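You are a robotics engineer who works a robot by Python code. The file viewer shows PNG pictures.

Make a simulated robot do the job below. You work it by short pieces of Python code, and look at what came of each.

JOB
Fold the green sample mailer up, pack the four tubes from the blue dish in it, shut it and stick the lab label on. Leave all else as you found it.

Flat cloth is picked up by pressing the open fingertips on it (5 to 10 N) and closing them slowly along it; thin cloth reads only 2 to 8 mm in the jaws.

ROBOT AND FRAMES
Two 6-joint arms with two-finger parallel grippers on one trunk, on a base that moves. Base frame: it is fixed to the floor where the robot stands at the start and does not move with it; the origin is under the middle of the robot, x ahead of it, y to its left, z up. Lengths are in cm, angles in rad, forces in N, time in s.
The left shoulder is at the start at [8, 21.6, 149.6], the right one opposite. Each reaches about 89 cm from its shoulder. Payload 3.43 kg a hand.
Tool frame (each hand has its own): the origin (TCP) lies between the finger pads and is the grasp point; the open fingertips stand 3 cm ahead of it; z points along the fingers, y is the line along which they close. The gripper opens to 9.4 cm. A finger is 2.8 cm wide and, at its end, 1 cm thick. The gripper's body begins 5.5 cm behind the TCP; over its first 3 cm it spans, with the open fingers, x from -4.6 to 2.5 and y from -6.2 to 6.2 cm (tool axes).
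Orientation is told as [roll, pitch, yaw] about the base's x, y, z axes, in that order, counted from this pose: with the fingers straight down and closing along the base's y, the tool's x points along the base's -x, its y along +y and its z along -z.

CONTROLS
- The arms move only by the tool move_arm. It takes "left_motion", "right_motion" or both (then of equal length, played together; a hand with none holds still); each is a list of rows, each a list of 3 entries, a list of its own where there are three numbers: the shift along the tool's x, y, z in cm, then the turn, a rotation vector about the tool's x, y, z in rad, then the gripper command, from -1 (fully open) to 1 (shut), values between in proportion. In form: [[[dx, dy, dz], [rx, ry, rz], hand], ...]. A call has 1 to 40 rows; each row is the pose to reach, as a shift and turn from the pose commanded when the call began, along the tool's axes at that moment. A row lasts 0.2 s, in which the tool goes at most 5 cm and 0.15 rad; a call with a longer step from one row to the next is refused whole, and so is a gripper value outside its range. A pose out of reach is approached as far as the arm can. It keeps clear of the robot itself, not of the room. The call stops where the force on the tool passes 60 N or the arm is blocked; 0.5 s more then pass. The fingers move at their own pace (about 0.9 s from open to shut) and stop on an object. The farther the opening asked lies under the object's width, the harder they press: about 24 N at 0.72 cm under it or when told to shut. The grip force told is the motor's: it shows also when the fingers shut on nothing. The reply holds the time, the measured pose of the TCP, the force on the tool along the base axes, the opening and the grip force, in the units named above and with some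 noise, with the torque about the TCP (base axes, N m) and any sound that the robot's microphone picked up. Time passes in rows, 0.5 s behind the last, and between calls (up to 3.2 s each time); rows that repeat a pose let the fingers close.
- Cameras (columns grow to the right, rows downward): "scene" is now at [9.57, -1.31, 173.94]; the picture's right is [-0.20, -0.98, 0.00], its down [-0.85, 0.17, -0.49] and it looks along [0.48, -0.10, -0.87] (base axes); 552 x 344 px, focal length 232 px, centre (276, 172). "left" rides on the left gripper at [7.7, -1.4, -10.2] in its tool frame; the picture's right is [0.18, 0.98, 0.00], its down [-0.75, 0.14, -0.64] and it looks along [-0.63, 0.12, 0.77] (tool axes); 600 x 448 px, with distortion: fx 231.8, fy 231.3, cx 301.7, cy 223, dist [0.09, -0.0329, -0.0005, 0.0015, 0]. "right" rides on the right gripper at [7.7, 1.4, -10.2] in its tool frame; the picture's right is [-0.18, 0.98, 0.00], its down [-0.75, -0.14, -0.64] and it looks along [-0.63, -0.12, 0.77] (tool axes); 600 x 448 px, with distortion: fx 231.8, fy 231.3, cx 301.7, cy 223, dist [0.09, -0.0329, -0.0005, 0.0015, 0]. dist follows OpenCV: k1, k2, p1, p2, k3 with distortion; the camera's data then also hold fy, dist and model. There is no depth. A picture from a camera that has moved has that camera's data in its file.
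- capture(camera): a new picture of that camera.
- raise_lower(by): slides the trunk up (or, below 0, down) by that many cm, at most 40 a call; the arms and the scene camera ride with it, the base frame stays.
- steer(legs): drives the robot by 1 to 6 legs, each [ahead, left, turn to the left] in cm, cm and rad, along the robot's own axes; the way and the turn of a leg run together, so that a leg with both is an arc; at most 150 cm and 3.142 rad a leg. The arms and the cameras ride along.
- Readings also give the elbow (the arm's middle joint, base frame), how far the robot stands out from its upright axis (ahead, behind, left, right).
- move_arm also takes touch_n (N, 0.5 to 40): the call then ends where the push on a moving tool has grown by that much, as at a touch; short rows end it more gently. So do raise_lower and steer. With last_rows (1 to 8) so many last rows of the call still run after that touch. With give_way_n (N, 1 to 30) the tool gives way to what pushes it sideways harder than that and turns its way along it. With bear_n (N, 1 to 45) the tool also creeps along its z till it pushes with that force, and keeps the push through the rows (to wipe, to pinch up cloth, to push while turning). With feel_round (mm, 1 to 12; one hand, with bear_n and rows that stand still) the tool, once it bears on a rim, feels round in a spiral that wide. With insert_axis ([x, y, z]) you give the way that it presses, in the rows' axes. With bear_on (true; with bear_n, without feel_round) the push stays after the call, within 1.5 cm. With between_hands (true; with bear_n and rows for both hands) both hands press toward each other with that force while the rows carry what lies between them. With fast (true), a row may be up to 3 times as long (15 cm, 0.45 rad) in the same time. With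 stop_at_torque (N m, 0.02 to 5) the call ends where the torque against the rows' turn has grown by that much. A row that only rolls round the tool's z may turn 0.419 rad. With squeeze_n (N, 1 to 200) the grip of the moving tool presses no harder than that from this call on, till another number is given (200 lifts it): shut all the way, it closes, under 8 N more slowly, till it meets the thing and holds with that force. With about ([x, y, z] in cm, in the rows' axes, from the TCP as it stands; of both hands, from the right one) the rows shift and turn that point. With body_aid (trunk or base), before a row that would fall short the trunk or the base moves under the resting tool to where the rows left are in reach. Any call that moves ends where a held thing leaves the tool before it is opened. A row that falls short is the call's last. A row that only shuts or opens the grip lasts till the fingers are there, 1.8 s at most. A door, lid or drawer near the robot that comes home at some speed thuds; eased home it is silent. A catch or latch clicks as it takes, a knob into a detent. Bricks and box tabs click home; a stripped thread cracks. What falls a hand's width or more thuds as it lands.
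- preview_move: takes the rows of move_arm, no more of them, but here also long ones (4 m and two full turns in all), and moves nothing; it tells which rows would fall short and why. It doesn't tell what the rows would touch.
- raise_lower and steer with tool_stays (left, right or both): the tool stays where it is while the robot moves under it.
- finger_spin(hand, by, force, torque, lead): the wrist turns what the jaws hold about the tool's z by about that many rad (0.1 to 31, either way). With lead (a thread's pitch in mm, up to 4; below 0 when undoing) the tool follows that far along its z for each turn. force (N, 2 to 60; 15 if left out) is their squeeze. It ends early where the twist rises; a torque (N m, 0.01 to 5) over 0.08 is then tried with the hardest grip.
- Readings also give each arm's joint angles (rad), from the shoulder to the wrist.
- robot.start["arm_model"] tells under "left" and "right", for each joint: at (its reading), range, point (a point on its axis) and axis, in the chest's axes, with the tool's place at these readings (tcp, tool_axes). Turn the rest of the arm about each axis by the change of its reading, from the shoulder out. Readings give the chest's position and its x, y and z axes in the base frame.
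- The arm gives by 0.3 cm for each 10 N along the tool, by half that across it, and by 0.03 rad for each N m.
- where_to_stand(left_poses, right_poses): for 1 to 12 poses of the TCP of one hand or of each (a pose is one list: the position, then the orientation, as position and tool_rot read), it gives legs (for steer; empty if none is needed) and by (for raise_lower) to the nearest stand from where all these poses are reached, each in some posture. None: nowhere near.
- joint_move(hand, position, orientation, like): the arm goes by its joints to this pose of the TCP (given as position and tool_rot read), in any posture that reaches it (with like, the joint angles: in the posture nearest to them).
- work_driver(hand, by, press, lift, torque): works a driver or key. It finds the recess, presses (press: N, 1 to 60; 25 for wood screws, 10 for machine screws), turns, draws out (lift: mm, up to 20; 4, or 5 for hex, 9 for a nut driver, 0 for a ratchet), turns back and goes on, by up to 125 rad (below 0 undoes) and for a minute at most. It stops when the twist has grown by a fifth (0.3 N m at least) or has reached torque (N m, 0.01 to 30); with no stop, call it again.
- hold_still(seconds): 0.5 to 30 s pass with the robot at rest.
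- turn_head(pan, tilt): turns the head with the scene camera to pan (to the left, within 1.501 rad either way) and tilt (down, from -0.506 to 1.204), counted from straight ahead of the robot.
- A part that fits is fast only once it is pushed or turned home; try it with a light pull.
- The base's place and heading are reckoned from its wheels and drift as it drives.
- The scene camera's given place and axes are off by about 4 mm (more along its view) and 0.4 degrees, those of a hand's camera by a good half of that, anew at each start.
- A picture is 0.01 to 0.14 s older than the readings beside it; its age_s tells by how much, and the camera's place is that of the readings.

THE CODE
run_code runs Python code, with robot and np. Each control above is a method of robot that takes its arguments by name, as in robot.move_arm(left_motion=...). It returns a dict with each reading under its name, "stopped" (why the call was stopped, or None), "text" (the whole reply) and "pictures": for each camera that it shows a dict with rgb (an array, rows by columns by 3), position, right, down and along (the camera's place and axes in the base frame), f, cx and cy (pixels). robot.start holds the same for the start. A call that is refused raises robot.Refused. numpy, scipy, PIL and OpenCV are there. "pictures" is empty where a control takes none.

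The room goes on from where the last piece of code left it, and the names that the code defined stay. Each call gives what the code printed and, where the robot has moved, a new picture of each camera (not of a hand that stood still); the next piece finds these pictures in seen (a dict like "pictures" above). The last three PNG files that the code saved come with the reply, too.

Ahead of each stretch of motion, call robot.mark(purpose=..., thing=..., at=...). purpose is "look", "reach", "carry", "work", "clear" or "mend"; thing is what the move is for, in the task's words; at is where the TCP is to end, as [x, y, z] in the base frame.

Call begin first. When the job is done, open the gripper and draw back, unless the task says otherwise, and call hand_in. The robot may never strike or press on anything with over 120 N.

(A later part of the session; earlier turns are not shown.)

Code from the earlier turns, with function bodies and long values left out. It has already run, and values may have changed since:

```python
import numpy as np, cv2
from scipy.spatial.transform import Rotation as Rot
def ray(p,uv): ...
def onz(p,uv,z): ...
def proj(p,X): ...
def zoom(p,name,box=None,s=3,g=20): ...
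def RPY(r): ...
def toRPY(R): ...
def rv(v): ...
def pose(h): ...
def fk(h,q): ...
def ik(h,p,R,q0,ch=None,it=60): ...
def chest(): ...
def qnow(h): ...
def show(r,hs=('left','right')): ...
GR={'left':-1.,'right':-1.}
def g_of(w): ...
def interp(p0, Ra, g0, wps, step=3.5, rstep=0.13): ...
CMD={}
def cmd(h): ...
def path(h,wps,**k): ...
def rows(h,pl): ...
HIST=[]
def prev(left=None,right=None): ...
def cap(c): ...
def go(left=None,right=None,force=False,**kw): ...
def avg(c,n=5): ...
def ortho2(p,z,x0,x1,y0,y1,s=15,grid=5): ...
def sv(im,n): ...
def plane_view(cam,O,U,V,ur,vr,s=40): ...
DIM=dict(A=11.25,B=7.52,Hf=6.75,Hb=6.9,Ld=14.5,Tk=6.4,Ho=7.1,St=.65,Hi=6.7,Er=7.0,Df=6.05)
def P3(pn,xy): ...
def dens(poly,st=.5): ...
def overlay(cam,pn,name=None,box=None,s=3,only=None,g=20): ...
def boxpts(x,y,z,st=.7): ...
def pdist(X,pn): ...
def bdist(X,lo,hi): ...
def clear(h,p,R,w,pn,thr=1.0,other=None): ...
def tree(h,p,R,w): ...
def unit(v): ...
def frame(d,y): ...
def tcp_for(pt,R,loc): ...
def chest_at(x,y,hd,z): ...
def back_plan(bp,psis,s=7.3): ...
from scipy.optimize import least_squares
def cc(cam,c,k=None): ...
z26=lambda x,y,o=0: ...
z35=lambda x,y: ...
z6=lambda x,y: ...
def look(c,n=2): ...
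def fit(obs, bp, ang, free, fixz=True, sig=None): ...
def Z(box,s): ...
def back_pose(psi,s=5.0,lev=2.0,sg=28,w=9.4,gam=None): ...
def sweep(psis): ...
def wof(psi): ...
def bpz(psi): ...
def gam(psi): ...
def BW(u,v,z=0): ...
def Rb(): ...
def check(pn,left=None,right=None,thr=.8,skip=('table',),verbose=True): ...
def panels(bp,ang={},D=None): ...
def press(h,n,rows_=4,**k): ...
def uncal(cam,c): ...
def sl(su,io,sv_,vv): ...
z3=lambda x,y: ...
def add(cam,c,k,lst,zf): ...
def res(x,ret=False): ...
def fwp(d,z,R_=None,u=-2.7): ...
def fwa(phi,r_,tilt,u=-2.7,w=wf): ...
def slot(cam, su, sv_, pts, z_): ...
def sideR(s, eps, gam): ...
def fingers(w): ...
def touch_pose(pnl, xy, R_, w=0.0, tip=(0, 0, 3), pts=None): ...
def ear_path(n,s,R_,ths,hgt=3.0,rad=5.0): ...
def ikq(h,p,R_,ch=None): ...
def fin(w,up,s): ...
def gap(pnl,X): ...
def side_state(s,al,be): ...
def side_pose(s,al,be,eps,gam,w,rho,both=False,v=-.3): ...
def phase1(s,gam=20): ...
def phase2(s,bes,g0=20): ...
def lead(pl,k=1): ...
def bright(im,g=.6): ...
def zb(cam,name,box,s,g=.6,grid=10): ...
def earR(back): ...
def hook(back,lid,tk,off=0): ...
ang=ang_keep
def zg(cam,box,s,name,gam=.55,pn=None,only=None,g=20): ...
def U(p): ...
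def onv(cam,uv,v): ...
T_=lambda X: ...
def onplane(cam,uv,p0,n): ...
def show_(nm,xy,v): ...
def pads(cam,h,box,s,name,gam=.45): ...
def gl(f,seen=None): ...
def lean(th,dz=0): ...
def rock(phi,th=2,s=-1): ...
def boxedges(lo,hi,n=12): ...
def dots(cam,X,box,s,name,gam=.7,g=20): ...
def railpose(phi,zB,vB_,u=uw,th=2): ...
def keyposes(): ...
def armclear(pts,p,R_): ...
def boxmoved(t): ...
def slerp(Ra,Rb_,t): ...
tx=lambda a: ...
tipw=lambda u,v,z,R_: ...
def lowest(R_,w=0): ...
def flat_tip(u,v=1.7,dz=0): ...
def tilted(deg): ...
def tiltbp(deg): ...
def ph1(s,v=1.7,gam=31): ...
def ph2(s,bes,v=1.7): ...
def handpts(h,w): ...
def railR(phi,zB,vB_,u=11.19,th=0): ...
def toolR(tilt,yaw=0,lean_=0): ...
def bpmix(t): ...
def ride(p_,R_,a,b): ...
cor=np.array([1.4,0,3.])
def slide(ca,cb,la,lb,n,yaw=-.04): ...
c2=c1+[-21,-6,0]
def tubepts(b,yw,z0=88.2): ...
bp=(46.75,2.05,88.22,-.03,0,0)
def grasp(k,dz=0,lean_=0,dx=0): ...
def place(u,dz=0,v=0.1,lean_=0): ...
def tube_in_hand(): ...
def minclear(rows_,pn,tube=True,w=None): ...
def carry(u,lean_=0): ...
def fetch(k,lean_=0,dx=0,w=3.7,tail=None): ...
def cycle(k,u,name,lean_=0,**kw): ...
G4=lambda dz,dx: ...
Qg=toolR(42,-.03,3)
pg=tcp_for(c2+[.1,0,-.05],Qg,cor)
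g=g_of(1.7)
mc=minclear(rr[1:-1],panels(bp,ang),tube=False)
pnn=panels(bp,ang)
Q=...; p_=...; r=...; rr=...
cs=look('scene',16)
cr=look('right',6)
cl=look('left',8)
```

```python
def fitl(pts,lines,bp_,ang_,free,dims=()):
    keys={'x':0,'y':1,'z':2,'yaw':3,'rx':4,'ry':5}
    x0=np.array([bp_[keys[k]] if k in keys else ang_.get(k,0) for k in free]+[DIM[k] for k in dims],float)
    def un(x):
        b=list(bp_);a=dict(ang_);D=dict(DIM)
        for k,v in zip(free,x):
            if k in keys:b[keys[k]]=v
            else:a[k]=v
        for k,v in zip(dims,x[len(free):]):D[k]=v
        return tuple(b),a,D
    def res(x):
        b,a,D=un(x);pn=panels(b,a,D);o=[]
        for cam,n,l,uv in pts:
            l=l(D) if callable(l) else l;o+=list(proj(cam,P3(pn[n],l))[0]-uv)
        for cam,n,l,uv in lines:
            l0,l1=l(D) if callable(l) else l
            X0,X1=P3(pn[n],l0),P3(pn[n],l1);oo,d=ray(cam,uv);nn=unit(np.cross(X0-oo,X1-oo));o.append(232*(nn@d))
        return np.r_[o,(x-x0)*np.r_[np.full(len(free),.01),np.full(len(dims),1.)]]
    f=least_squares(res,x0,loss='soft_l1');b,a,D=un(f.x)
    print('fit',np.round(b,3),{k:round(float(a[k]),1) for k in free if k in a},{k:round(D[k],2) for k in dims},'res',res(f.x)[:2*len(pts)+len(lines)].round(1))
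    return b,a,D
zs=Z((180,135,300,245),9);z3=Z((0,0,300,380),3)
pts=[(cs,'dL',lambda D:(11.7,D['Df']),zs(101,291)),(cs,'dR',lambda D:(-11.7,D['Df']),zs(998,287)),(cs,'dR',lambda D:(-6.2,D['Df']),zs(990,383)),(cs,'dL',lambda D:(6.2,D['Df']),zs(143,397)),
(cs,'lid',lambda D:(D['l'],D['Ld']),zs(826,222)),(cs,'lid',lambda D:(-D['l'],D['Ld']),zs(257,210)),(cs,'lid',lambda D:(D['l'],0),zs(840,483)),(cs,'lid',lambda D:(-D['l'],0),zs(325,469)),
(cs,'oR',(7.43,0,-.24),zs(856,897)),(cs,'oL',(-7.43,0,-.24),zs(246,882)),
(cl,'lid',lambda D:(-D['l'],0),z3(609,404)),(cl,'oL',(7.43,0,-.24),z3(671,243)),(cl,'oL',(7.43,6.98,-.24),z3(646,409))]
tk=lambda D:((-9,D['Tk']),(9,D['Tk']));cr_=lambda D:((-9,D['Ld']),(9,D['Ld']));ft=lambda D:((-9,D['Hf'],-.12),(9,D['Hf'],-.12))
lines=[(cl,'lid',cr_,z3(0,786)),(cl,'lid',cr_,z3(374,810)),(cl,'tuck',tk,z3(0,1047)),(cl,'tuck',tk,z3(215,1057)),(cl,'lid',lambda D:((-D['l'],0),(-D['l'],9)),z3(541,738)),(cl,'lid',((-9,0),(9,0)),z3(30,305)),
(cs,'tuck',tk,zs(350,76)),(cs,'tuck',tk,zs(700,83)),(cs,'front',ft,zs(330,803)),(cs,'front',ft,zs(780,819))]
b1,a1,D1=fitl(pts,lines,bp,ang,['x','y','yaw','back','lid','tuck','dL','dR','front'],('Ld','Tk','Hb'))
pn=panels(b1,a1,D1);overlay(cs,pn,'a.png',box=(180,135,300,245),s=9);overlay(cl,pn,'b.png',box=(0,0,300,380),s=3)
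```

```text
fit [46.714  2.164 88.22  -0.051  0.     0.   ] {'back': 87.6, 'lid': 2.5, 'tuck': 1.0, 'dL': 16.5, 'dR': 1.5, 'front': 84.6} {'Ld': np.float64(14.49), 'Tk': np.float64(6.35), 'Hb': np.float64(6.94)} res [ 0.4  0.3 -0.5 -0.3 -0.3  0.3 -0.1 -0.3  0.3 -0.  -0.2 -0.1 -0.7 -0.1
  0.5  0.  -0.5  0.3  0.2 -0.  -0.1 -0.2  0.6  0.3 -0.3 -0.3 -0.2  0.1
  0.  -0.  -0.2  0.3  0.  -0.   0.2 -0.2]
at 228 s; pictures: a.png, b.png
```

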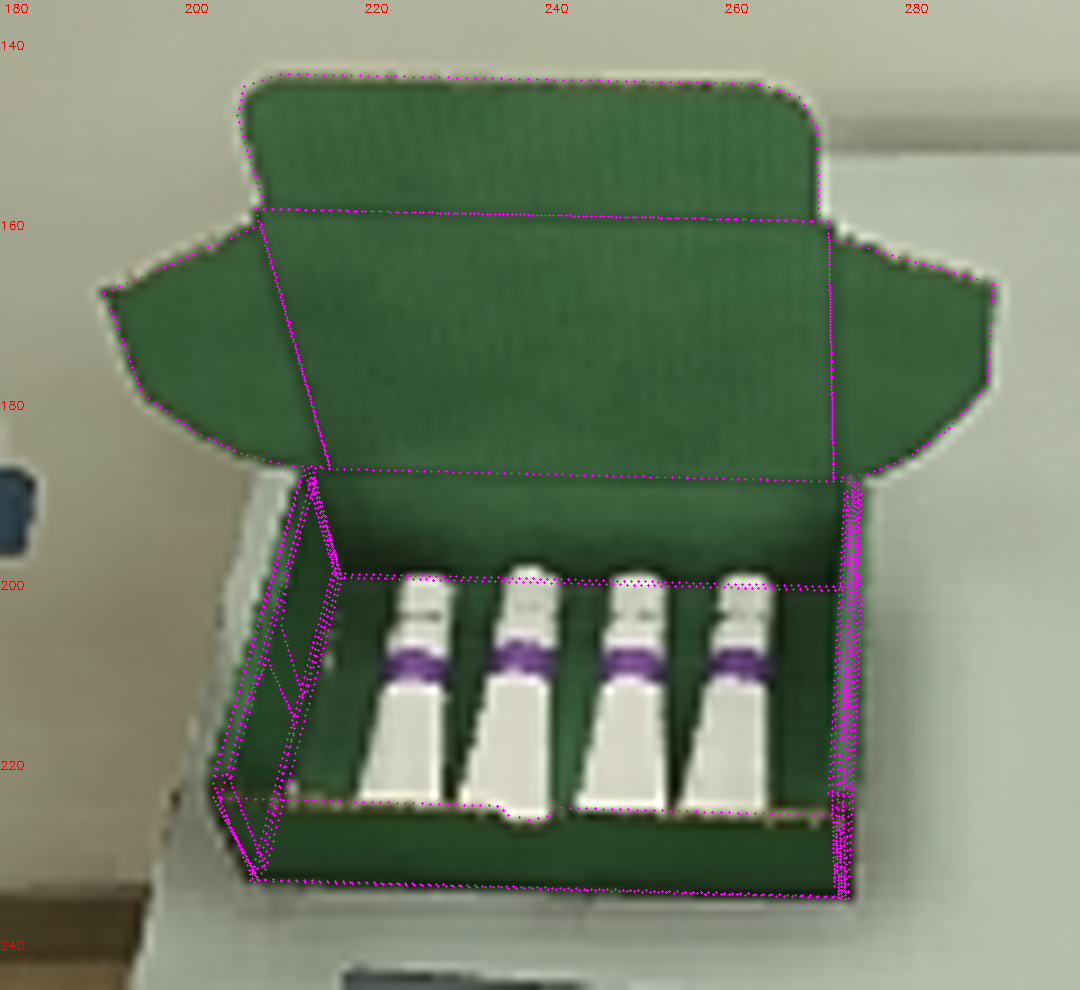

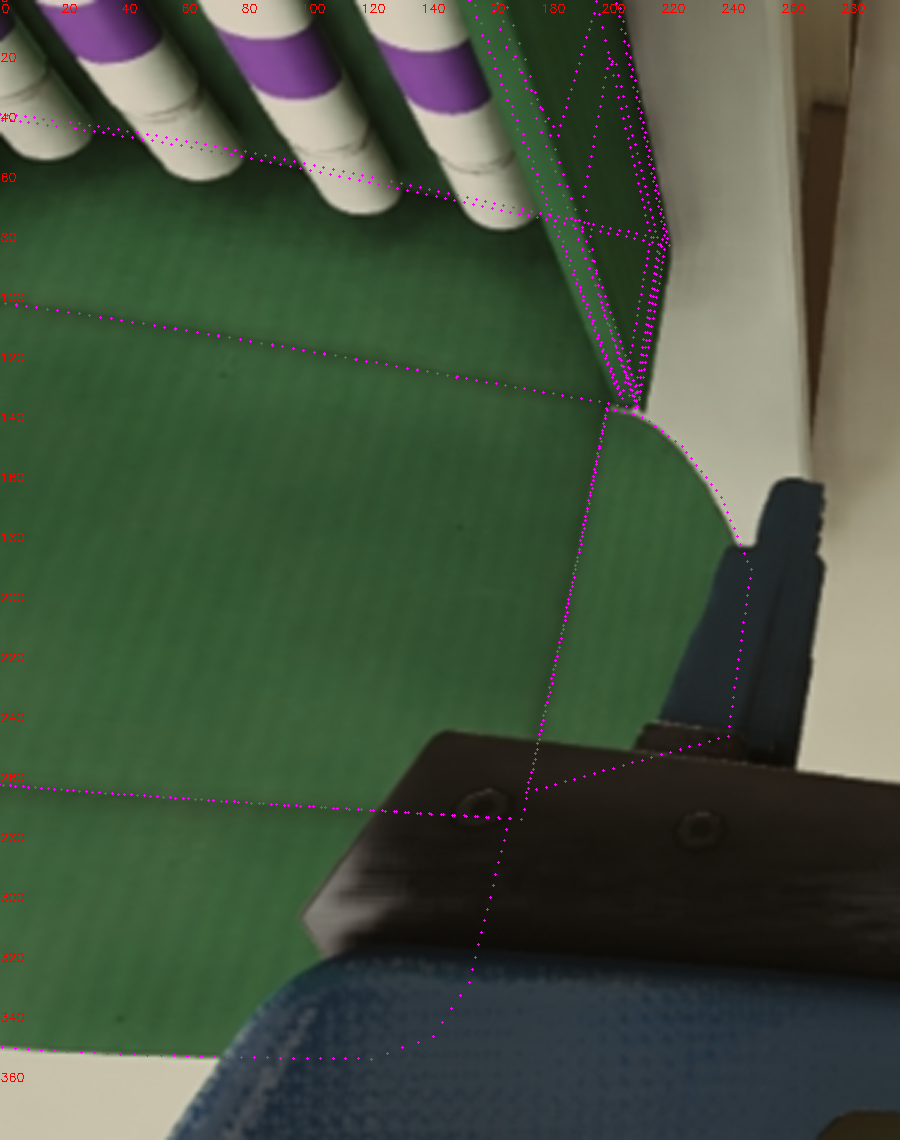

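```python
bp=tuple(b1);ang=dict(a1);DIM.update(Tk=6.36)
_handpts1=handpts
def handpts(h,w):
    o=_handpts1(h,w);hw=max(4.8,w/2+1.6)
    o['body']=np.r_[boxpts((-2.5,2.5),(-hw,hw),(-7,-5.5),.5),boxpts((-2.7,2.7),(-4.6,4.6),(-9.5,-7),.7),boxpts((-4.6,-2.5),(-2,2),(-13,-7.5),.8),boxpts((-3.7,3.7),(-3.7,3.7),(-16,-9.5),1),boxpts((-3.9,3.9),(-3.9,3.9),(-24.5,-16),1.2)]
    return o
FL={'left':('dL',1,54,7.6,5.1),'right':('dR',-1,78,9.5,4.4)}
def flap_pose(h,a,back=0):
    n,sg,psi,s_,w_=FL[h];Rp,t,_=panels(bp,a)[n];ps=np.radians(psi)
    d=Rp@np.array([-sg*np.sin(ps),-np.cos(ps),0]);Q=frame(d,-sg*Rp[:,2])
    return t+Rp@np.array([sg*s_,w_,-.15])-Q[:,2]*(1.6+back),Q
def st(tau=None,**k):
    a=dict(ang,**k)
    if tau is not None:a['lid']=tau+90-a['back']
    return a
fr=[.06,.14,.225,.31,.395,.48,.565,.65,.735,.82,.9,.965,1]
S1_=[st(dL=ang['dL']+(93-ang['dL'])*t,dR=ang['dR']+(93-ang['dR'])*t) for t in fr]
S2_=[st(t,dL=93,dR=93) for t in (4,10,17,24,30,36,40,42)]
LL=[(*flap_pose('left',a),1.0) for a in S1_+S2_];RR=[(*flap_pose('right',a),1.0) for a in S1_+S2_]
noflap=lambda a:{k:v for k,v in panels(bp,a).items() if k not in('dL','dR')}
q={'left':qnow('left'),'right':np.array([-.3,.7,1.3,.2,-1.6,1.6])}
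for i,a in enumerate([ang]+S1_+S2_):
    o=[]
    for h in q:
        p_,Q=flap_pose(h,a);q[h],e,pts_=ik(h,p_,Q,q[h]);oh='left' if h=='right' else 'right'
        o+=[h[0],q[h].round(2),round(e,2),clear(h,p_,Q,.4,noflap(a),.9,other=tree(oh,*flap_pose(oh,a),.4))]
    if i%3==0 or i>18 or o[3] or o[7]: print(i,*o)
```

```text
0 l [ 0.32  0.75  1.27  0.69 -1.96 -1.35] 0.01 [] r [-0.23  0.87  1.22  0.22 -2.01 -1.17] 0.26 []
3 l [ 0.31  0.6   1.55  0.65 -1.9  -1.04] 0.0 [] r [-0.26  0.79  1.38  0.18 -2.01 -0.8 ] 0.68 []
6 l [ 0.25  0.47  1.78  0.51 -1.81 -0.7 ] 0.0 [] r [-0.31  0.73  1.49  0.1  -2.01 -0.38] 0.8 []
9 l [ 0.15  0.37  1.94  0.28 -1.73 -0.36] 0.0 [] r [-0.38  0.72  1.53 -0.01 -2.01  0.04] 0.82 []
12 l [ 0.02  0.34  1.99  0.03 -1.7  -0.04] 0.0 [] r [-0.44  0.74  1.49 -0.11 -2.01  0.41] 0.81 []
15 l [ 0.01  0.19  2.09  0.   -1.47  0.01] 0.0 [] r [-0.49  0.6   1.67 -0.21 -1.94  0.47] 0.0 []
18 l [ 0.02 -0.08  2.1   0.02 -0.87  0.01] 0.0 ['cam/disp 1.2'] r [-0.6   0.33  1.9  -0.42 -1.6   0.54] 0.0 []
19 l [ 0.02 -0.14  2.06  0.03 -0.66 -0.  ] 0.0 ['cam/disp 1.2'] r [-0.63  0.25  1.92 -0.49 -1.48  0.59] 0.0 []
20 l [ 0.02 -0.17  2.02  0.04 -0.52 -0.01] 0.0 ['f+/oL 0.8', 'f+/sL 0.9', 'f+/iL 0.8', 'cam/disp 1.2'] r [-0.65  0.2   1.93 -0.54 -1.39  0.63] 0.0 []
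21 l [ 0.02 -0.18  2.    0.05 -0.45 -0.02] 0.0 ['f+/oL 0.5', 'f+/sL 0.6', 'f+/iL 0.5', 'body/disp 1.6', 'cam/disp 1.1'] r [-0.66  0.18  1.93 -0.57 -1.34  0.66] 0.0 []
at 228 s; pictures: none, as the robot has not moved
```

```python
FL['right']=('dR',-1,69,9.8,4.3)
q={'left':qnow('left'),'right':np.array([-.3,.7,1.3,.2,-1.6,-1.2])}
for i,a in enumerate([ang]+S1_+S2_):
    h='right';p_,Q=flap_pose(h,a);q[h],e,pts_=ik(h,p_,Q,q[h]);c_=clear(h,p_,Q,.4,noflap(a),1.2,other=tree('left',*flap_pose('left',a),.4))
    if i%3==0 or i>18 or c_ or e>.05: print(i,q[h].round(2),round(e,2),c_)
pr,Rr=pose('right');pl_,Rl_=pose('left')
preR,QR=flap_pose('right',ang,5.0);preL,QL=flap_pose('left',ang,5.0);print(preR,preL)
rr=[(pr,Rr,g_of(1.5))]+interp(pr,Rr,g_of(1.5),[(pr+[-.4,-.2,1.8],Rr,g_of(1.6)),(pr+[-2.5,-1.5,5],Rr,g_of(2.2)),(np.array([78,18,104.]),slerp(Rr,QR,.4),g_of(3)),(preR+[4.5,1,1.5],slerp(Rr,QR,.85),g_of(3.2)),(preR,QR,g_of(3.2))],step=4,rstep=.14)
ll=path('left',[(preL+[-3.5,-3.5,1.2],slerp(Rl_,QL,.7),g_of(3.2),8),(preL,QL,g_of(3.2),4)])
ll=[(*cmd('left'),GR['left'])]*(len(rr)-len(ll))+ll
check(panels(bp,ang),left=ll,right=rr,thr=.7);prev(ll,rr)
```

```text
0 [-0.18  0.84  1.26  0.39 -1.98 -1.15] 0.0 []
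3 [-0.21  0.73  1.48  0.32 -1.96 -0.78] 0.0 []
6 [-0.28  0.65  1.62  0.17 -1.94 -0.37] 0.0 []
9 [-0.38  0.63  1.67 -0.02 -1.93  0.04] 0.0 []
12 [-0.46  0.66  1.62 -0.19 -1.94  0.4 ] 0.0 []
15 [-0.53  0.53  1.77 -0.3  -1.82  0.47] 0.0 []
18 [-0.64  0.26  1.93 -0.53 -1.45  0.59] 0.0 []
19 [-0.67  0.18  1.93 -0.61 -1.32  0.66] 0.0 []
20 [-0.69  0.14  1.93 -0.68 -1.23  0.73] 0.0 ['cam/disp 1.9']
21 [-0.7   0.12  1.92 -0.72 -1.18  0.76] 0.0 ['cam/disp 1.0']
[ 64.117   8.803 111.005] [ 28.001   8.282 107.975]
0 right [90.  25.5 91.5] ['f+/table 0.1', 'f-/table 0.6', 'arm/card 6.7']
1 right [89.6 25.3 93.3] ['body/card 2.4', 'arm/card 6.8']
11 left [ 24.5   4.8 109.2] ['IK 0.9']
12 left [ 25.4   5.7 108.9] ['IK 1.1']
13 left [ 26.3   6.5 108.6] ['IK 1.3']
13 right [ 68.6   9.8 112.5] ['IK 1.6']
14 left [ 27.1   7.4 108.3] ['IK 1.5']
14 right [ 66.4   9.3 111.8] ['IK 2.2']
15 left [ 28.    8.3 108. ] ['IK 1.7']
15 right [ 64.1   8.8 111. ] ['IK 2.6']
n 16 {'left': array([ 0.37,  0.8 ,  1.3 ,  0.72, -2.01, -1.32]), 'right': array([-0.15,  0.89,  1.32,  0.41, -2.01, -1.13])}
16 rows: left hand would fall short: row 12, 13, 14, 15, 16 (row 12: joint 5 at its end (1 is at the shoulder); short by 0.4 cm and 0.052 rad; the last pose is in reach with the trunk moved by 5.0 cm; with body_aid the robot looks for a place from which the rows are in reach)
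right hand would fall short: row 14, 15, 16 (row 14: joint 5 at its end (1 is at the shoulder); short by 1.2 cm and 0.052 rad; the last pose is in reach with the trunk moved by 5.0 cm; with body_aid the robot looks for a place from which the rows are in reach)
at 228 s; pictures: scene
```

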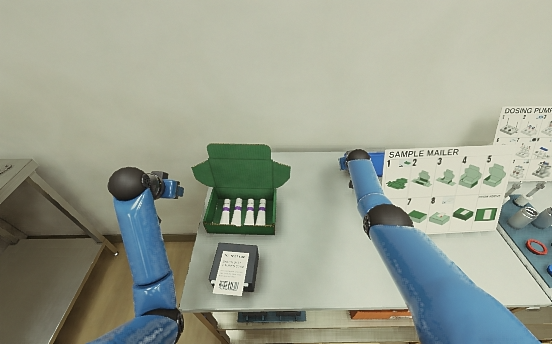

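```python
ch=chest_at(57.7,-57.17,1.558,141.1)
for h,q0 in (('left',qnow('left')),('right',np.array([-.3,.7,1.3,.2,-1.6,-1.2]))):
    qq=q0
    for i,(a,bk) in enumerate([(ang,5),(ang,0),(S1_[6],0),(S1_[-1],0),(S2_[3],0),(S2_[-1],0),(S2_[-1],6)]):
        p_,Q=flap_pose(h,a,bk);qq,e,_=ik(h,p_,Q,qq,ch);print(h,i,qq.round(2),round(e,2))
for nm,h,p_,Q in (('fold0','right',BW(-5,-4.5,25),toolR(18,-.05,-25)),('fold1','right',BW(-5,-6.5,17),toolR(30,-.05,-25)),('A0','right',BW(-2,2,19),toolR(12,-.05,-25)),('A1','right',BW(-2,0,10),toolR(12,-.05,-25)),('B0','left',BW(-4,-11,19),toolR(45,-.05,20)),('B1','left',BW(-4,-9,11),toolR(45,-.05,20))):
    qq,e,_=ikq(h,p_,Q,ch);print(nm,qq.round(2),round(e,2))
```

```text
left 0 [ 0.36  0.73  1.21  0.67 -1.93 -1.44] 0.0
left 1 [ 0.31  0.69  1.15  0.65 -1.82 -1.46] 0.0
left 2 [ 0.22  0.34  1.74  0.43 -1.6  -0.67] 0.0
left 3 [ 0.    0.24  1.89 -0.01 -1.5   0.01] 0.0
left 4 [ 0.01 -0.07  1.96  0.02 -0.84  0.01] 0.0
left 5 [ 0.02 -0.18  1.78  0.1  -0.24 -0.06] 0.01
left 6 [ 0.02 -0.35  1.95  0.12 -0.24 -0.08] 0.02
right 0 [-0.15  0.79  1.27  0.39 -1.95 -1.19] 0.0
right 1 [-0.18  0.76  1.18  0.37 -1.83 -1.21] 0.0
right 2 [-0.31  0.54  1.58  0.1  -1.76 -0.25] 0.0
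right 3 [-0.47  0.57  1.53 -0.2  -1.78  0.49] 0.0
right 4 [-0.6   0.25  1.79 -0.46 -1.39  0.63] 0.0
right 5 [-0.7   0.07  1.75 -0.79 -1.03  0.93] 0.0
right 6 [-0.8  -0.01  1.93 -0.82 -1.17  0.93] 0.01
fold0 [-0.65  0.61  1.66  0.12 -1.74  0.81] 0.02
fold1 [-0.74  0.39  1.7  -0.09 -1.42  0.88] 0.0
A0 [-0.5   0.67  1.35  0.25 -1.6   0.65] 0.0
A1 [-0.52  0.56  1.26  0.25 -1.4   0.62] 0.0
B0 [ 0.   -0.14  2.36  0.28 -1.41  0.18] 0.02
B1 [ 0.   -0.18  2.12  0.3  -1.15  0.1 ] 0.0
at 228 s; pictures: none, as the robot has not moved
```

```python
robot.mark(purpose="clear",thing="blue dish",at=np.round(pr+[0,0,7],1).tolist())
r=go(None,[(pr+[-.1,0,.1],Rr,g_of(1.6)),(pr+[-.25,0,.9],Rr,g_of(1.8))],squeeze_n=200,quiet=True)
r=robot.raise_lower(by=7);last=r;HIST.append(r);CMD.clear();show(r)
pr,Rr=pose('right');pl_,Rl_=pose('left')
rr=path('right',[(pr+[-3.5,-1.8,1.6],slerp(Rr,QR,.06),g_of(2.3)),(np.array([78,18,105.5]),slerp(Rr,QR,.4),g_of(3)),(preR+[4.5,1,1.5],slerp(Rr,QR,.85),g_of(3.2)),(preR,QR,g_of(3.2))],step=4,rstep=.14)
ll=path('left',[(preL+[-2.5,-3,2.5],slerp(Rl_,QL,.7),g_of(3.2),8),(preL,QL,g_of(3.2),4)])
ll=[(*cmd('left'),GR['left'])]*max(0,len(rr)-len(ll))+ll
check(panels(bp,ang),left=ll,right=rr,thr=.7)
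ok=min(pdist(np.vstack(list(handpts(h,3.2).values()))@Q.T+p_,q_).min() for h,rw in (('left',ll),('right',rr)) for p_,Q,g in rw for q_ in [panels(bp,ang)[k] for k in ('dL','dR','lid','tuck')]);print(ok)
if ok>.8:
    robot.mark(purpose="reach",thing="green sample mailer (both dust flaps)",at=np.round(preR,1).tolist())
    r=go(ll,rr)
    cs=look('scene',4);cr=look('right',4);cl=look('left',4);pn=panels(bp,ang)
    overlay(cl,pn,'a.png',s=2,only=('dL','lid','tuck','oL'));overlay(cr,pn,'b.png',s=2,only=('dR','lid','tuck','oR'))
```

```text
t 230.6 stopped None base [57.88, -57.09, 1.557] chest [57.77, -57.05, 141.02]
left [26.5, -0.59, 112.84] [0.044, -0.616, 1.505] F [0.5, 0.0, 1.0] T [0.0, 0.02, -0.01] w 3.42 g 0.0 q [0.272, 0.305, 0.0, 2.14, 0.147, -1.84, -0.225]
right [89.71, 25.4, 99.46] [-0.282, -0.712, 1.745] F [0.1, -0.5, -1.0] T [-0.01, -0.01, 0.01] w 1.83 g 0.0 q [0.098, 0.887, 0.0, 0.59, -0.133, -0.726, -0.117]
0 right [ 88.   24.5 100.3] ['body/card 2.7']
n 13 {'left': array([ 0.37,  0.73,  1.22,  0.68, -1.94, -1.44]), 'right': array([-0.15,  0.79,  1.27,  0.39, -1.95, -1.19])}
1.4509830780585207
t 234.1 stopped None base [57.89, -57.09, 1.557] chest [57.76, -57.04, 141.02]
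left [27.95, 8.19, 107.96] [0.005, -0.629, 0.236] F [-0.5, 0.6, -0.3] T [0.03, 0.0, 0.01] w 3.21 g 0.0 q [0.368, 0.724, 0.0, 1.222, 0.675, -1.936, -1.433]
right [64.12, 8.76, 110.95] [-0.001, -0.368, 3.064] F [-0.8, 0.8, 0.0] T [-0.02, -0.01, -0.01] w 3.16 g 0.1 q [-0.15, 0.796, 0.0, 1.269, 0.389, -1.953, -1.189]
>> left joints allow a turn about the tool's z of: [1.571, -4.363]
>> right joints allow a turn about the tool's z of: [4.189, -1.745]
at 234 s; pictures: scene, right, left, a.png, b.png
```

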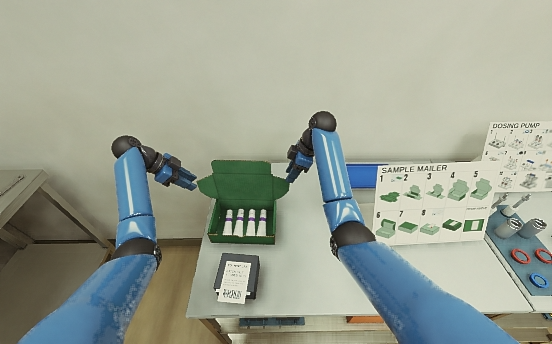

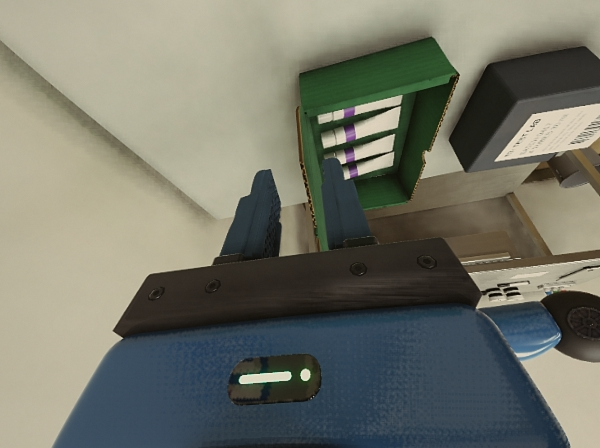

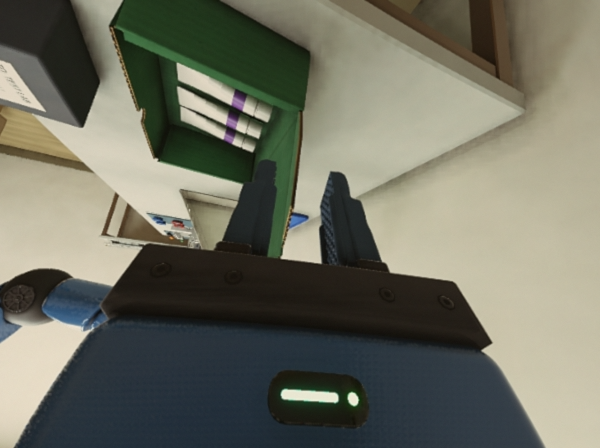

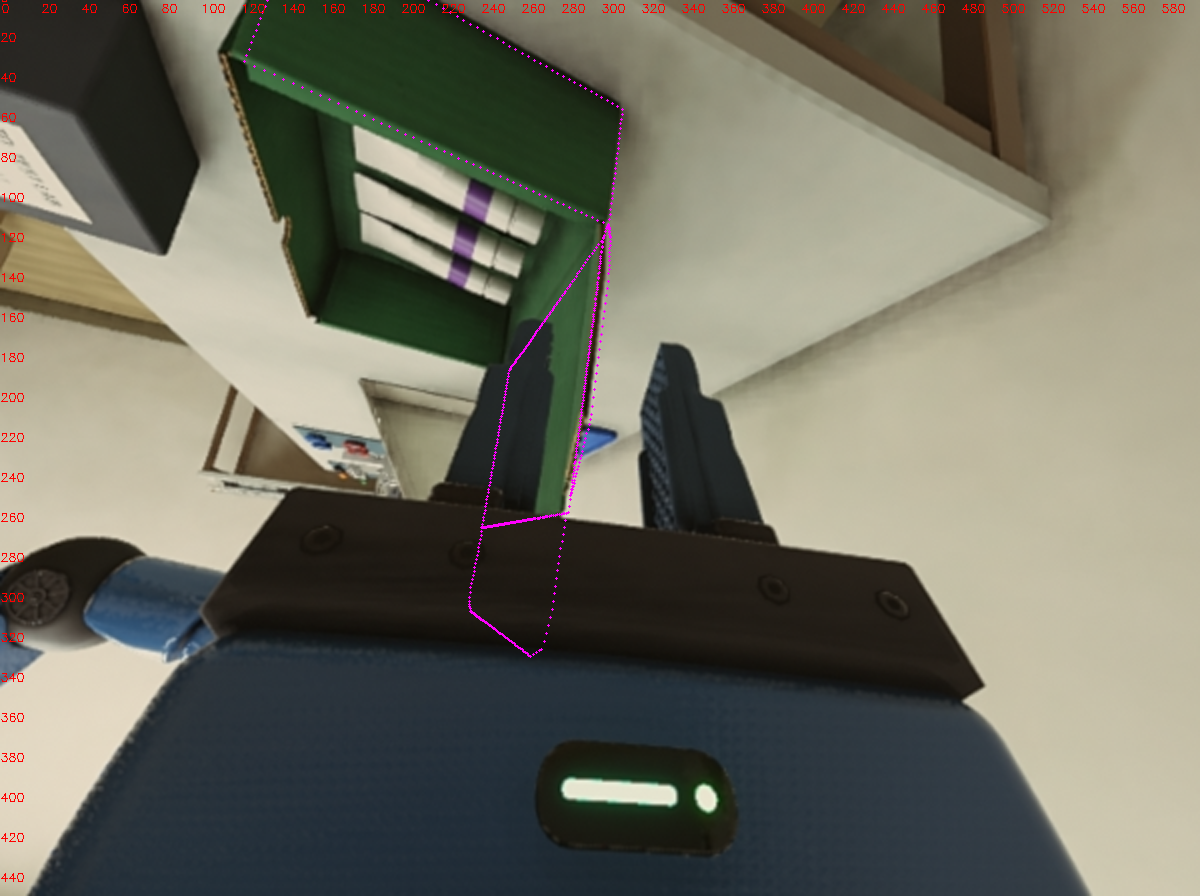

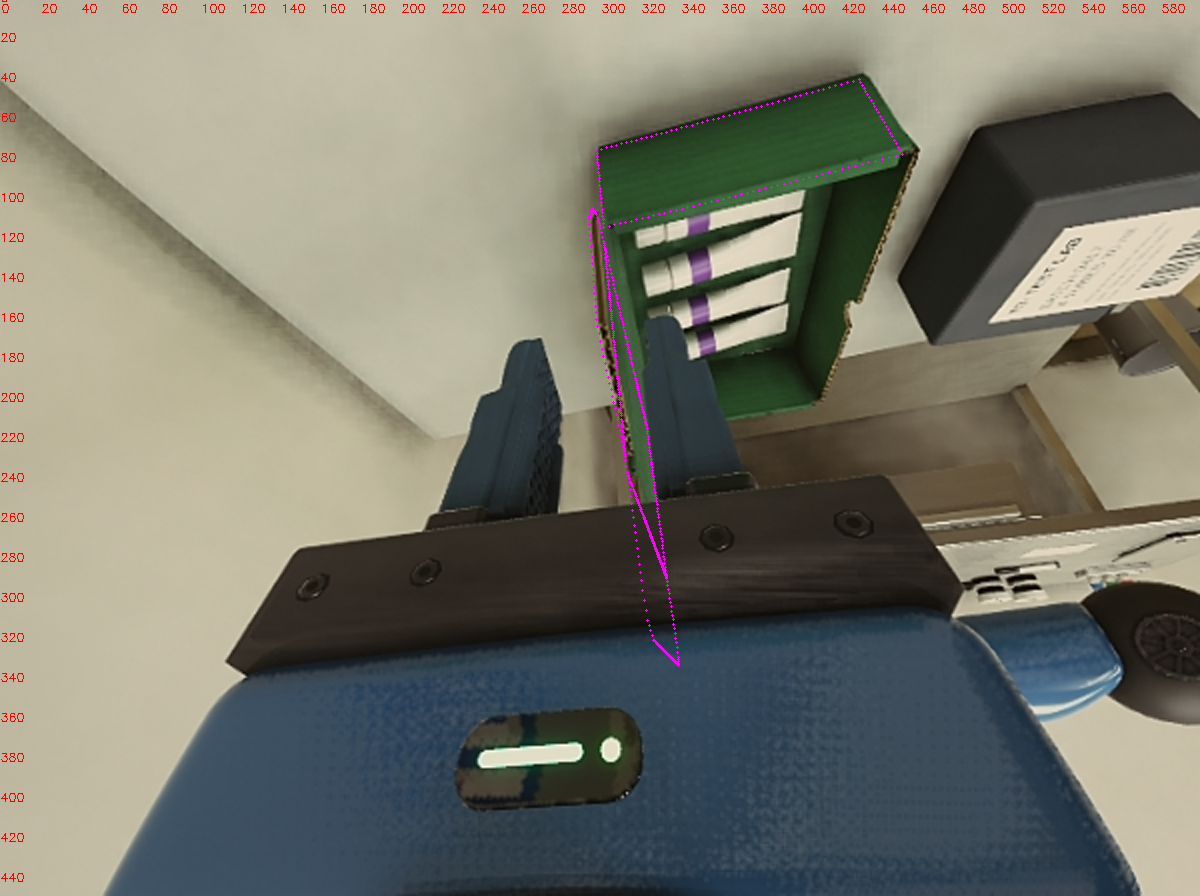

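```python
cs=look('scene');cl=look('left');cr=look('right')
pn=panels(bp,ang)
overlay(cs,pn,'s.png',s=2,only=['lid','tuck','dL','dR','front']);overlay(cl,pn,'l.png',s=2,only=['lid','tuck','dL','dR','front']);overlay(cr,pn,'r.png',s=2,only=['lid','tuck','dL','dR','front'])
```

```text
at 234 s; pictures: s.png, l.png, r.png
```

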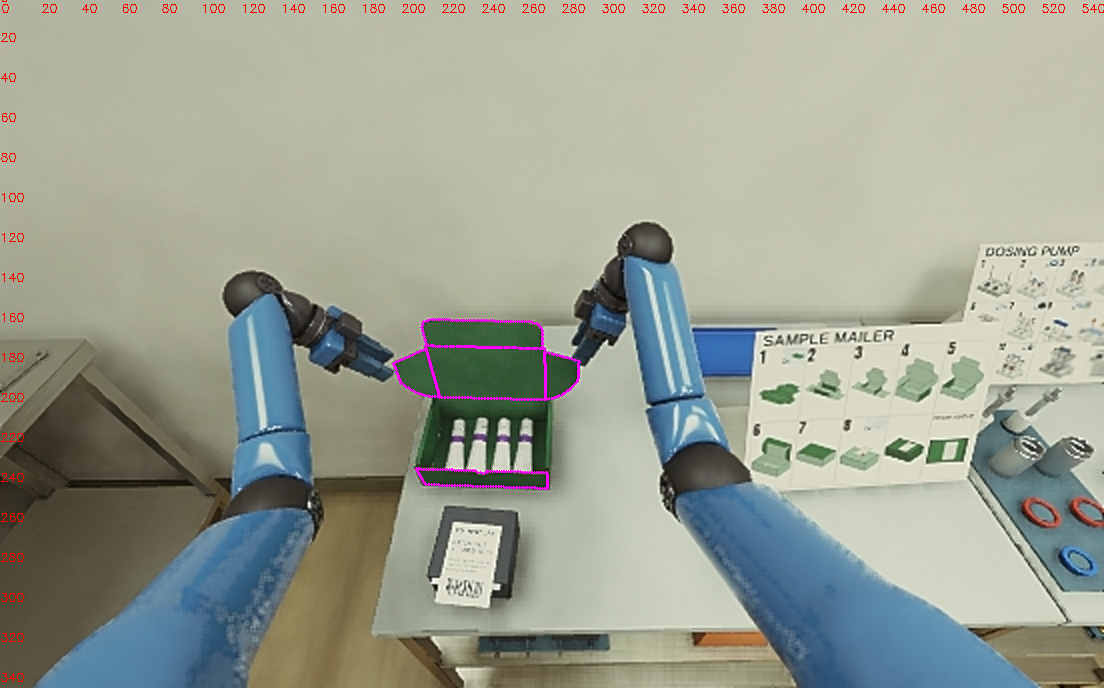

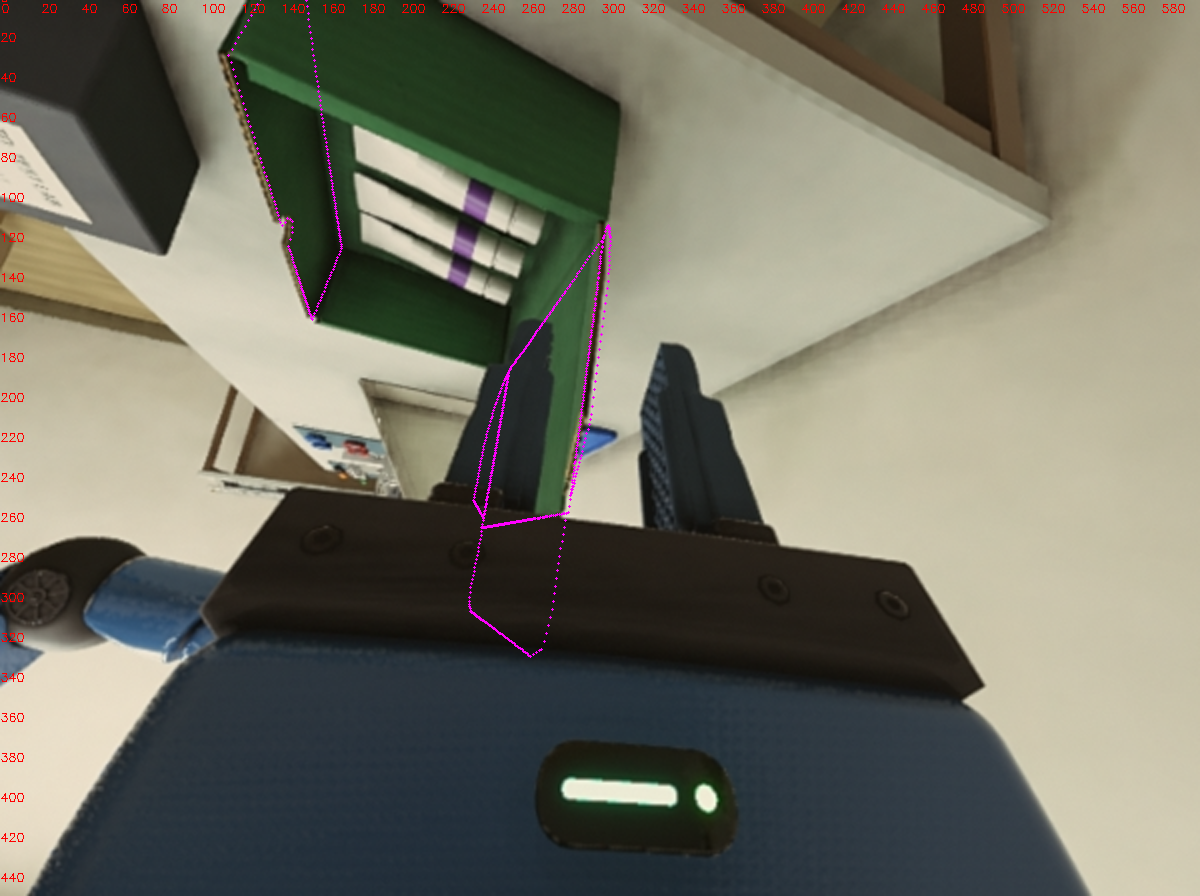

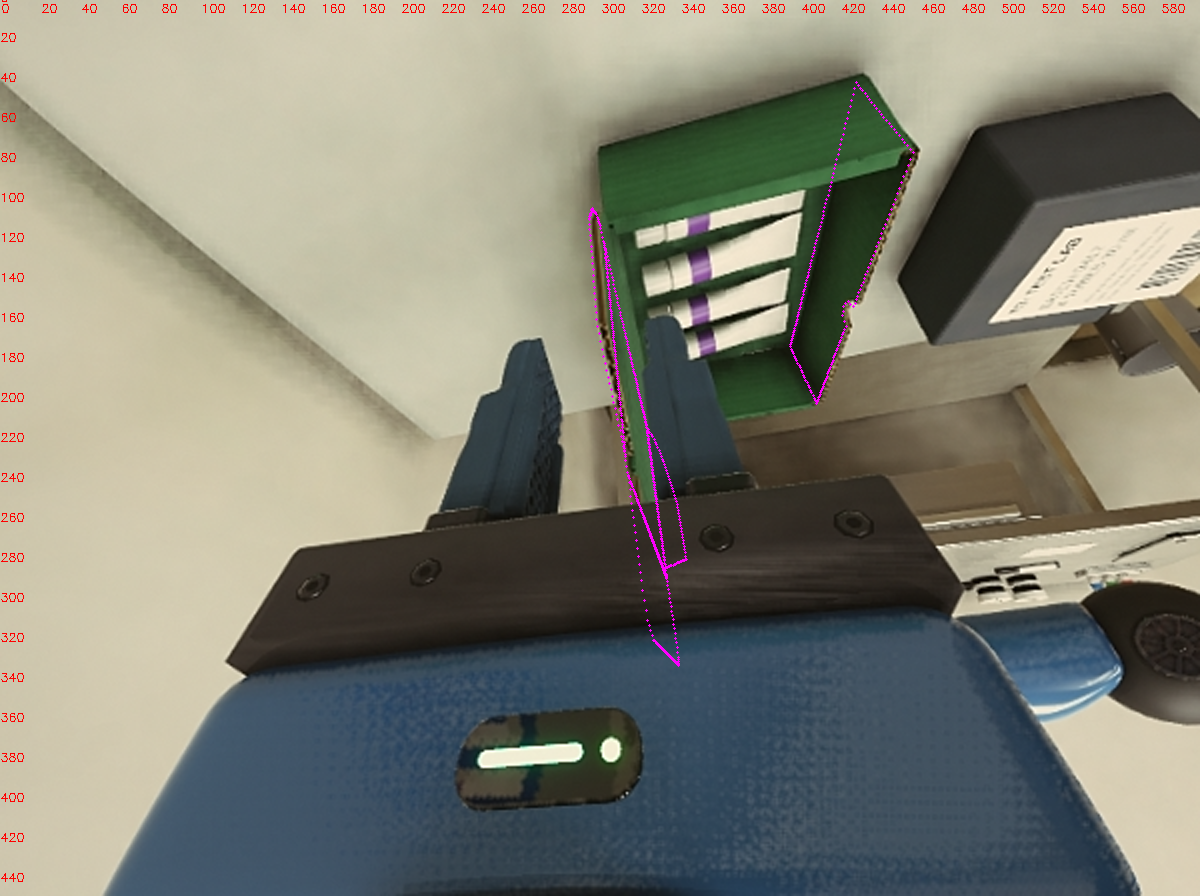

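```python
LL=[(*flap_pose('left',a),1.0) for a in S1_+S2_];RR=[(*flap_pose('right',a),1.0) for a in S1_+S2_]
gl=GR['left'];print(GR)
La=path('left',[(*flap_pose('left',ang),GR['left'],3)]);Ra=path('right',[(*flap_pose('right',ang),GR['right'],3)])
check(noflap(ang),La,Ra)
check([noflap(a) for a in S1_+S2_],LL,RR)
for h,X in(('l',LL),('r',RR)):
    print(h,[round(float(np.linalg.norm(X[i+1][0]-X[i][0])),1) for i in range(len(X)-1)],[round(float(np.linalg.norm(Rot.from_matrix(X[i][1].T@X[i+1][1]).as_rotvec())),3) for i in range(len(X)-1)])
    print(X[12][0],X[-1][0])
```

```text
{'left': 0.3191489361702128, 'right': 0.3191489361702128}
n 3 {'left': array([ 0.32,  0.69,  1.16,  0.65, -1.83, -1.46]), 'right': array([-0.18,  0.76,  1.19,  0.37, -1.83, -1.21])}
17 left [36.5  0.7 99.7] ['cam/disp 1.2']
18 left [36.5  0.3 98.7] ['cam/disp 1.2']
19 left [36.5  0.1 98. ] ['f+/iL 0.8', 'cam/disp 1.2']
20 left [36.5 -0.  97.6] ['f+/oL 0.6', 'f+/sL 0.6', 'f+/iL 0.5', 'body/disp 1.6', 'cam/disp 1.1']
20 right [ 56.7  -1.8 100.2] ['cam/disp 1.0']
n 21 {'left': array([ 0.02, -0.19,  1.79,  0.11, -0.24, -0.07]), 'right': array([-0.7 ,  0.07,  1.75, -0.79, -1.03,  0.93])}
l [0.6, 0.7, 0.7, 0.7, 0.7, 0.7, 0.7, 0.7, 0.7, 0.6, 0.5, 0.3, 0.7, 1.1, 1.3, 1.3, 1.1, 1.1, 0.8, 0.4] [0.107, 0.114, 0.114, 0.114, 0.114, 0.114, 0.114, 0.114, 0.114, 0.107, 0.087, 0.047, 0.067, 0.105, 0.122, 0.122, 0.105, 0.105, 0.07, 0.035]
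[ 36.717   4.329 103.919] [36.494 -0.038 97.617]
r [0.6, 0.7, 0.7, 0.7, 0.7, 0.7, 0.7, 0.7, 0.7, 0.6, 0.5, 0.3, 0.8, 1.3, 1.5, 1.5, 1.3, 1.3, 0.9, 0.4] [0.128, 0.136, 0.136, 0.136, 0.136, 0.136, 0.136, 0.136, 0.136, 0.128, 0.104, 0.056, 0.067, 0.105, 0.122, 0.122, 0.105, 0.105, 0.07, 0.035]
[ 56.998   4.455 106.322] [ 56.679  -1.806 100.179]
at 234 s; pictures: none, as the robot has not moved
```

```python
pl,Ql=flap_pose('left',ang);pr,Qr=flap_pose('right',ang)
robot.mark(purpose='reach',thing='dust flaps of the green sample mailer',at=pl.round(1).tolist())
r=go(La+[(pl,Ql,1.0)]*3,Ra+[(pr,Qr,1.0)]*3);show(r)
```

```text
t 236.3 stopped None base [57.89, -57.09, 1.557] chest [57.78, -57.05, 141.02]
left [31.0, 8.87, 103.9] [-0.002, -0.628, 0.238] F [1.4, -0.8, -0.4] T [-0.06, 0.01, -0.05] w 0.63 g 24.1 q [0.314, 0.693, 0.0, 1.147, 0.651, -1.827, -1.459]
right [62.31, 9.14, 106.41] [0.001, -0.368, 3.064] F [-1.6, 0.4, 0.5] T [0.0, 0.06, 0.02] w 0.64 g 24.1 q [-0.18, 0.77, 0.0, 1.169, 0.37, -1.829, -1.211]
>> left joints allow a turn about the tool's z of: [1.396, -4.363]
>> right joints allow a turn about the tool's z of: [4.189, -1.745]
t 236.3 stopped None base [57.89, -57.09, 1.557] chest [57.78, -57.05, 141.02]
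left [31.0, 8.87, 103.9] [-0.002, -0.628, 0.238] F [1.4, -0.8, -0.4] T [-0.06, 0.01, -0.05] w 0.63 g 24.1 q [0.314, 0.693, 0.0, 1.147, 0.651, -1.827, -1.459]
right [62.31, 9.14, 106.41] [0.001, -0.368, 3.064] F [-1.6, 0.4, 0.5] T [0.0, 0.06, 0.02] w 0.64 g 24.1 q [-0.18, 0.77, 0.0, 1.169, 0.37, -1.829, -1.211]
>> left joints allow a turn about the tool's z of: [1.396, -4.363]
>> right joints allow a turn about the tool's z of: [4.189, -1.745]
at 236 s; pictures: scene, right, left
```

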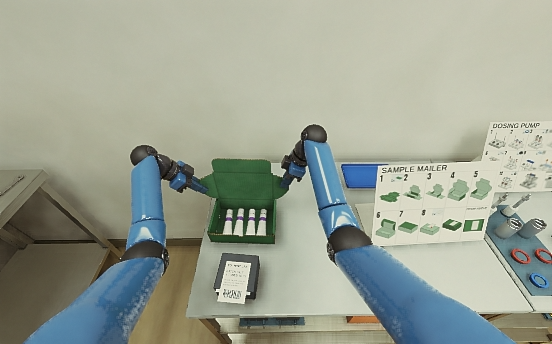

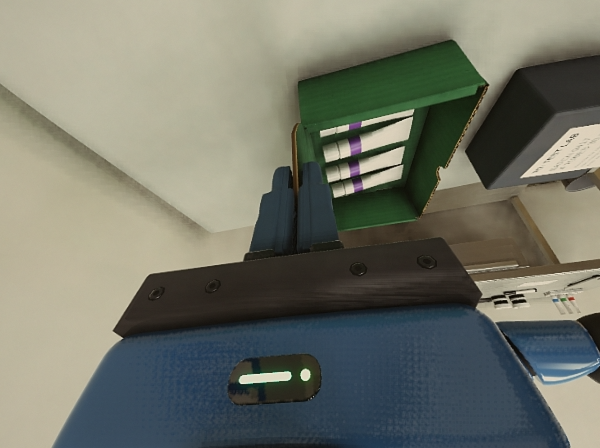

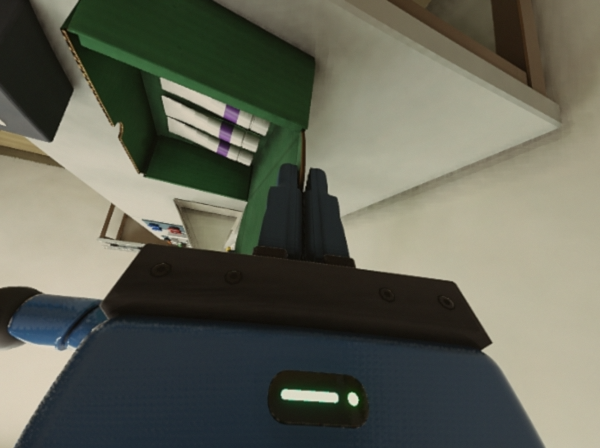

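```python
robot.mark(purpose='work',thing='dust flaps of the green sample mailer',at=LL[12][0].round(1).tolist())
r=go(LL[:13],RR[:13])
a1=S1_[-1];pn=panels(bp,a1)
cs=look('scene');cl=look('left');cr=look('right')
ON=['lid','tuck','dL','dR','front']
overlay(cs,pn,'s.png',box=(150,110,330,310),s=5,only=ON);zg(cl,(0,0,600,300),2,'l.png',pn=pn,only=ON+['oL','oR']);zg(cr,(0,0,600,300),2,'r.png',pn=pn,only=ON+['oL','oR'])
```

```text
t 239.2 stopped None base [57.88, -57.09, 1.557] chest [57.64, -57.17, 141.19]
left [36.56, 4.35, 103.99] [0.001, -0.634, 1.571] F [-1.6, 0.0, -1.0] T [0.18, -0.02, 0.04] w 0.63 g 23.7 q [0.005, 0.241, 0.0, 1.888, -0.009, -1.494, 0.009]
right [56.98, 4.35, 106.46] [-0.004, -0.375, 1.466] F [0.5, 0.2, 3.5] T [-0.13, 0.0, 0.04] w 0.64 g 24.4 q [-0.478, 0.571, 0.0, 1.532, -0.206, -1.78, 0.492]
>> left joints allow a turn about the tool's z of: [2.967, -2.967]
>> right joints allow a turn about the tool's z of: [2.443, -3.491]
at 239 s; pictures: scene, right, left, s.png, l.png, r.png
```

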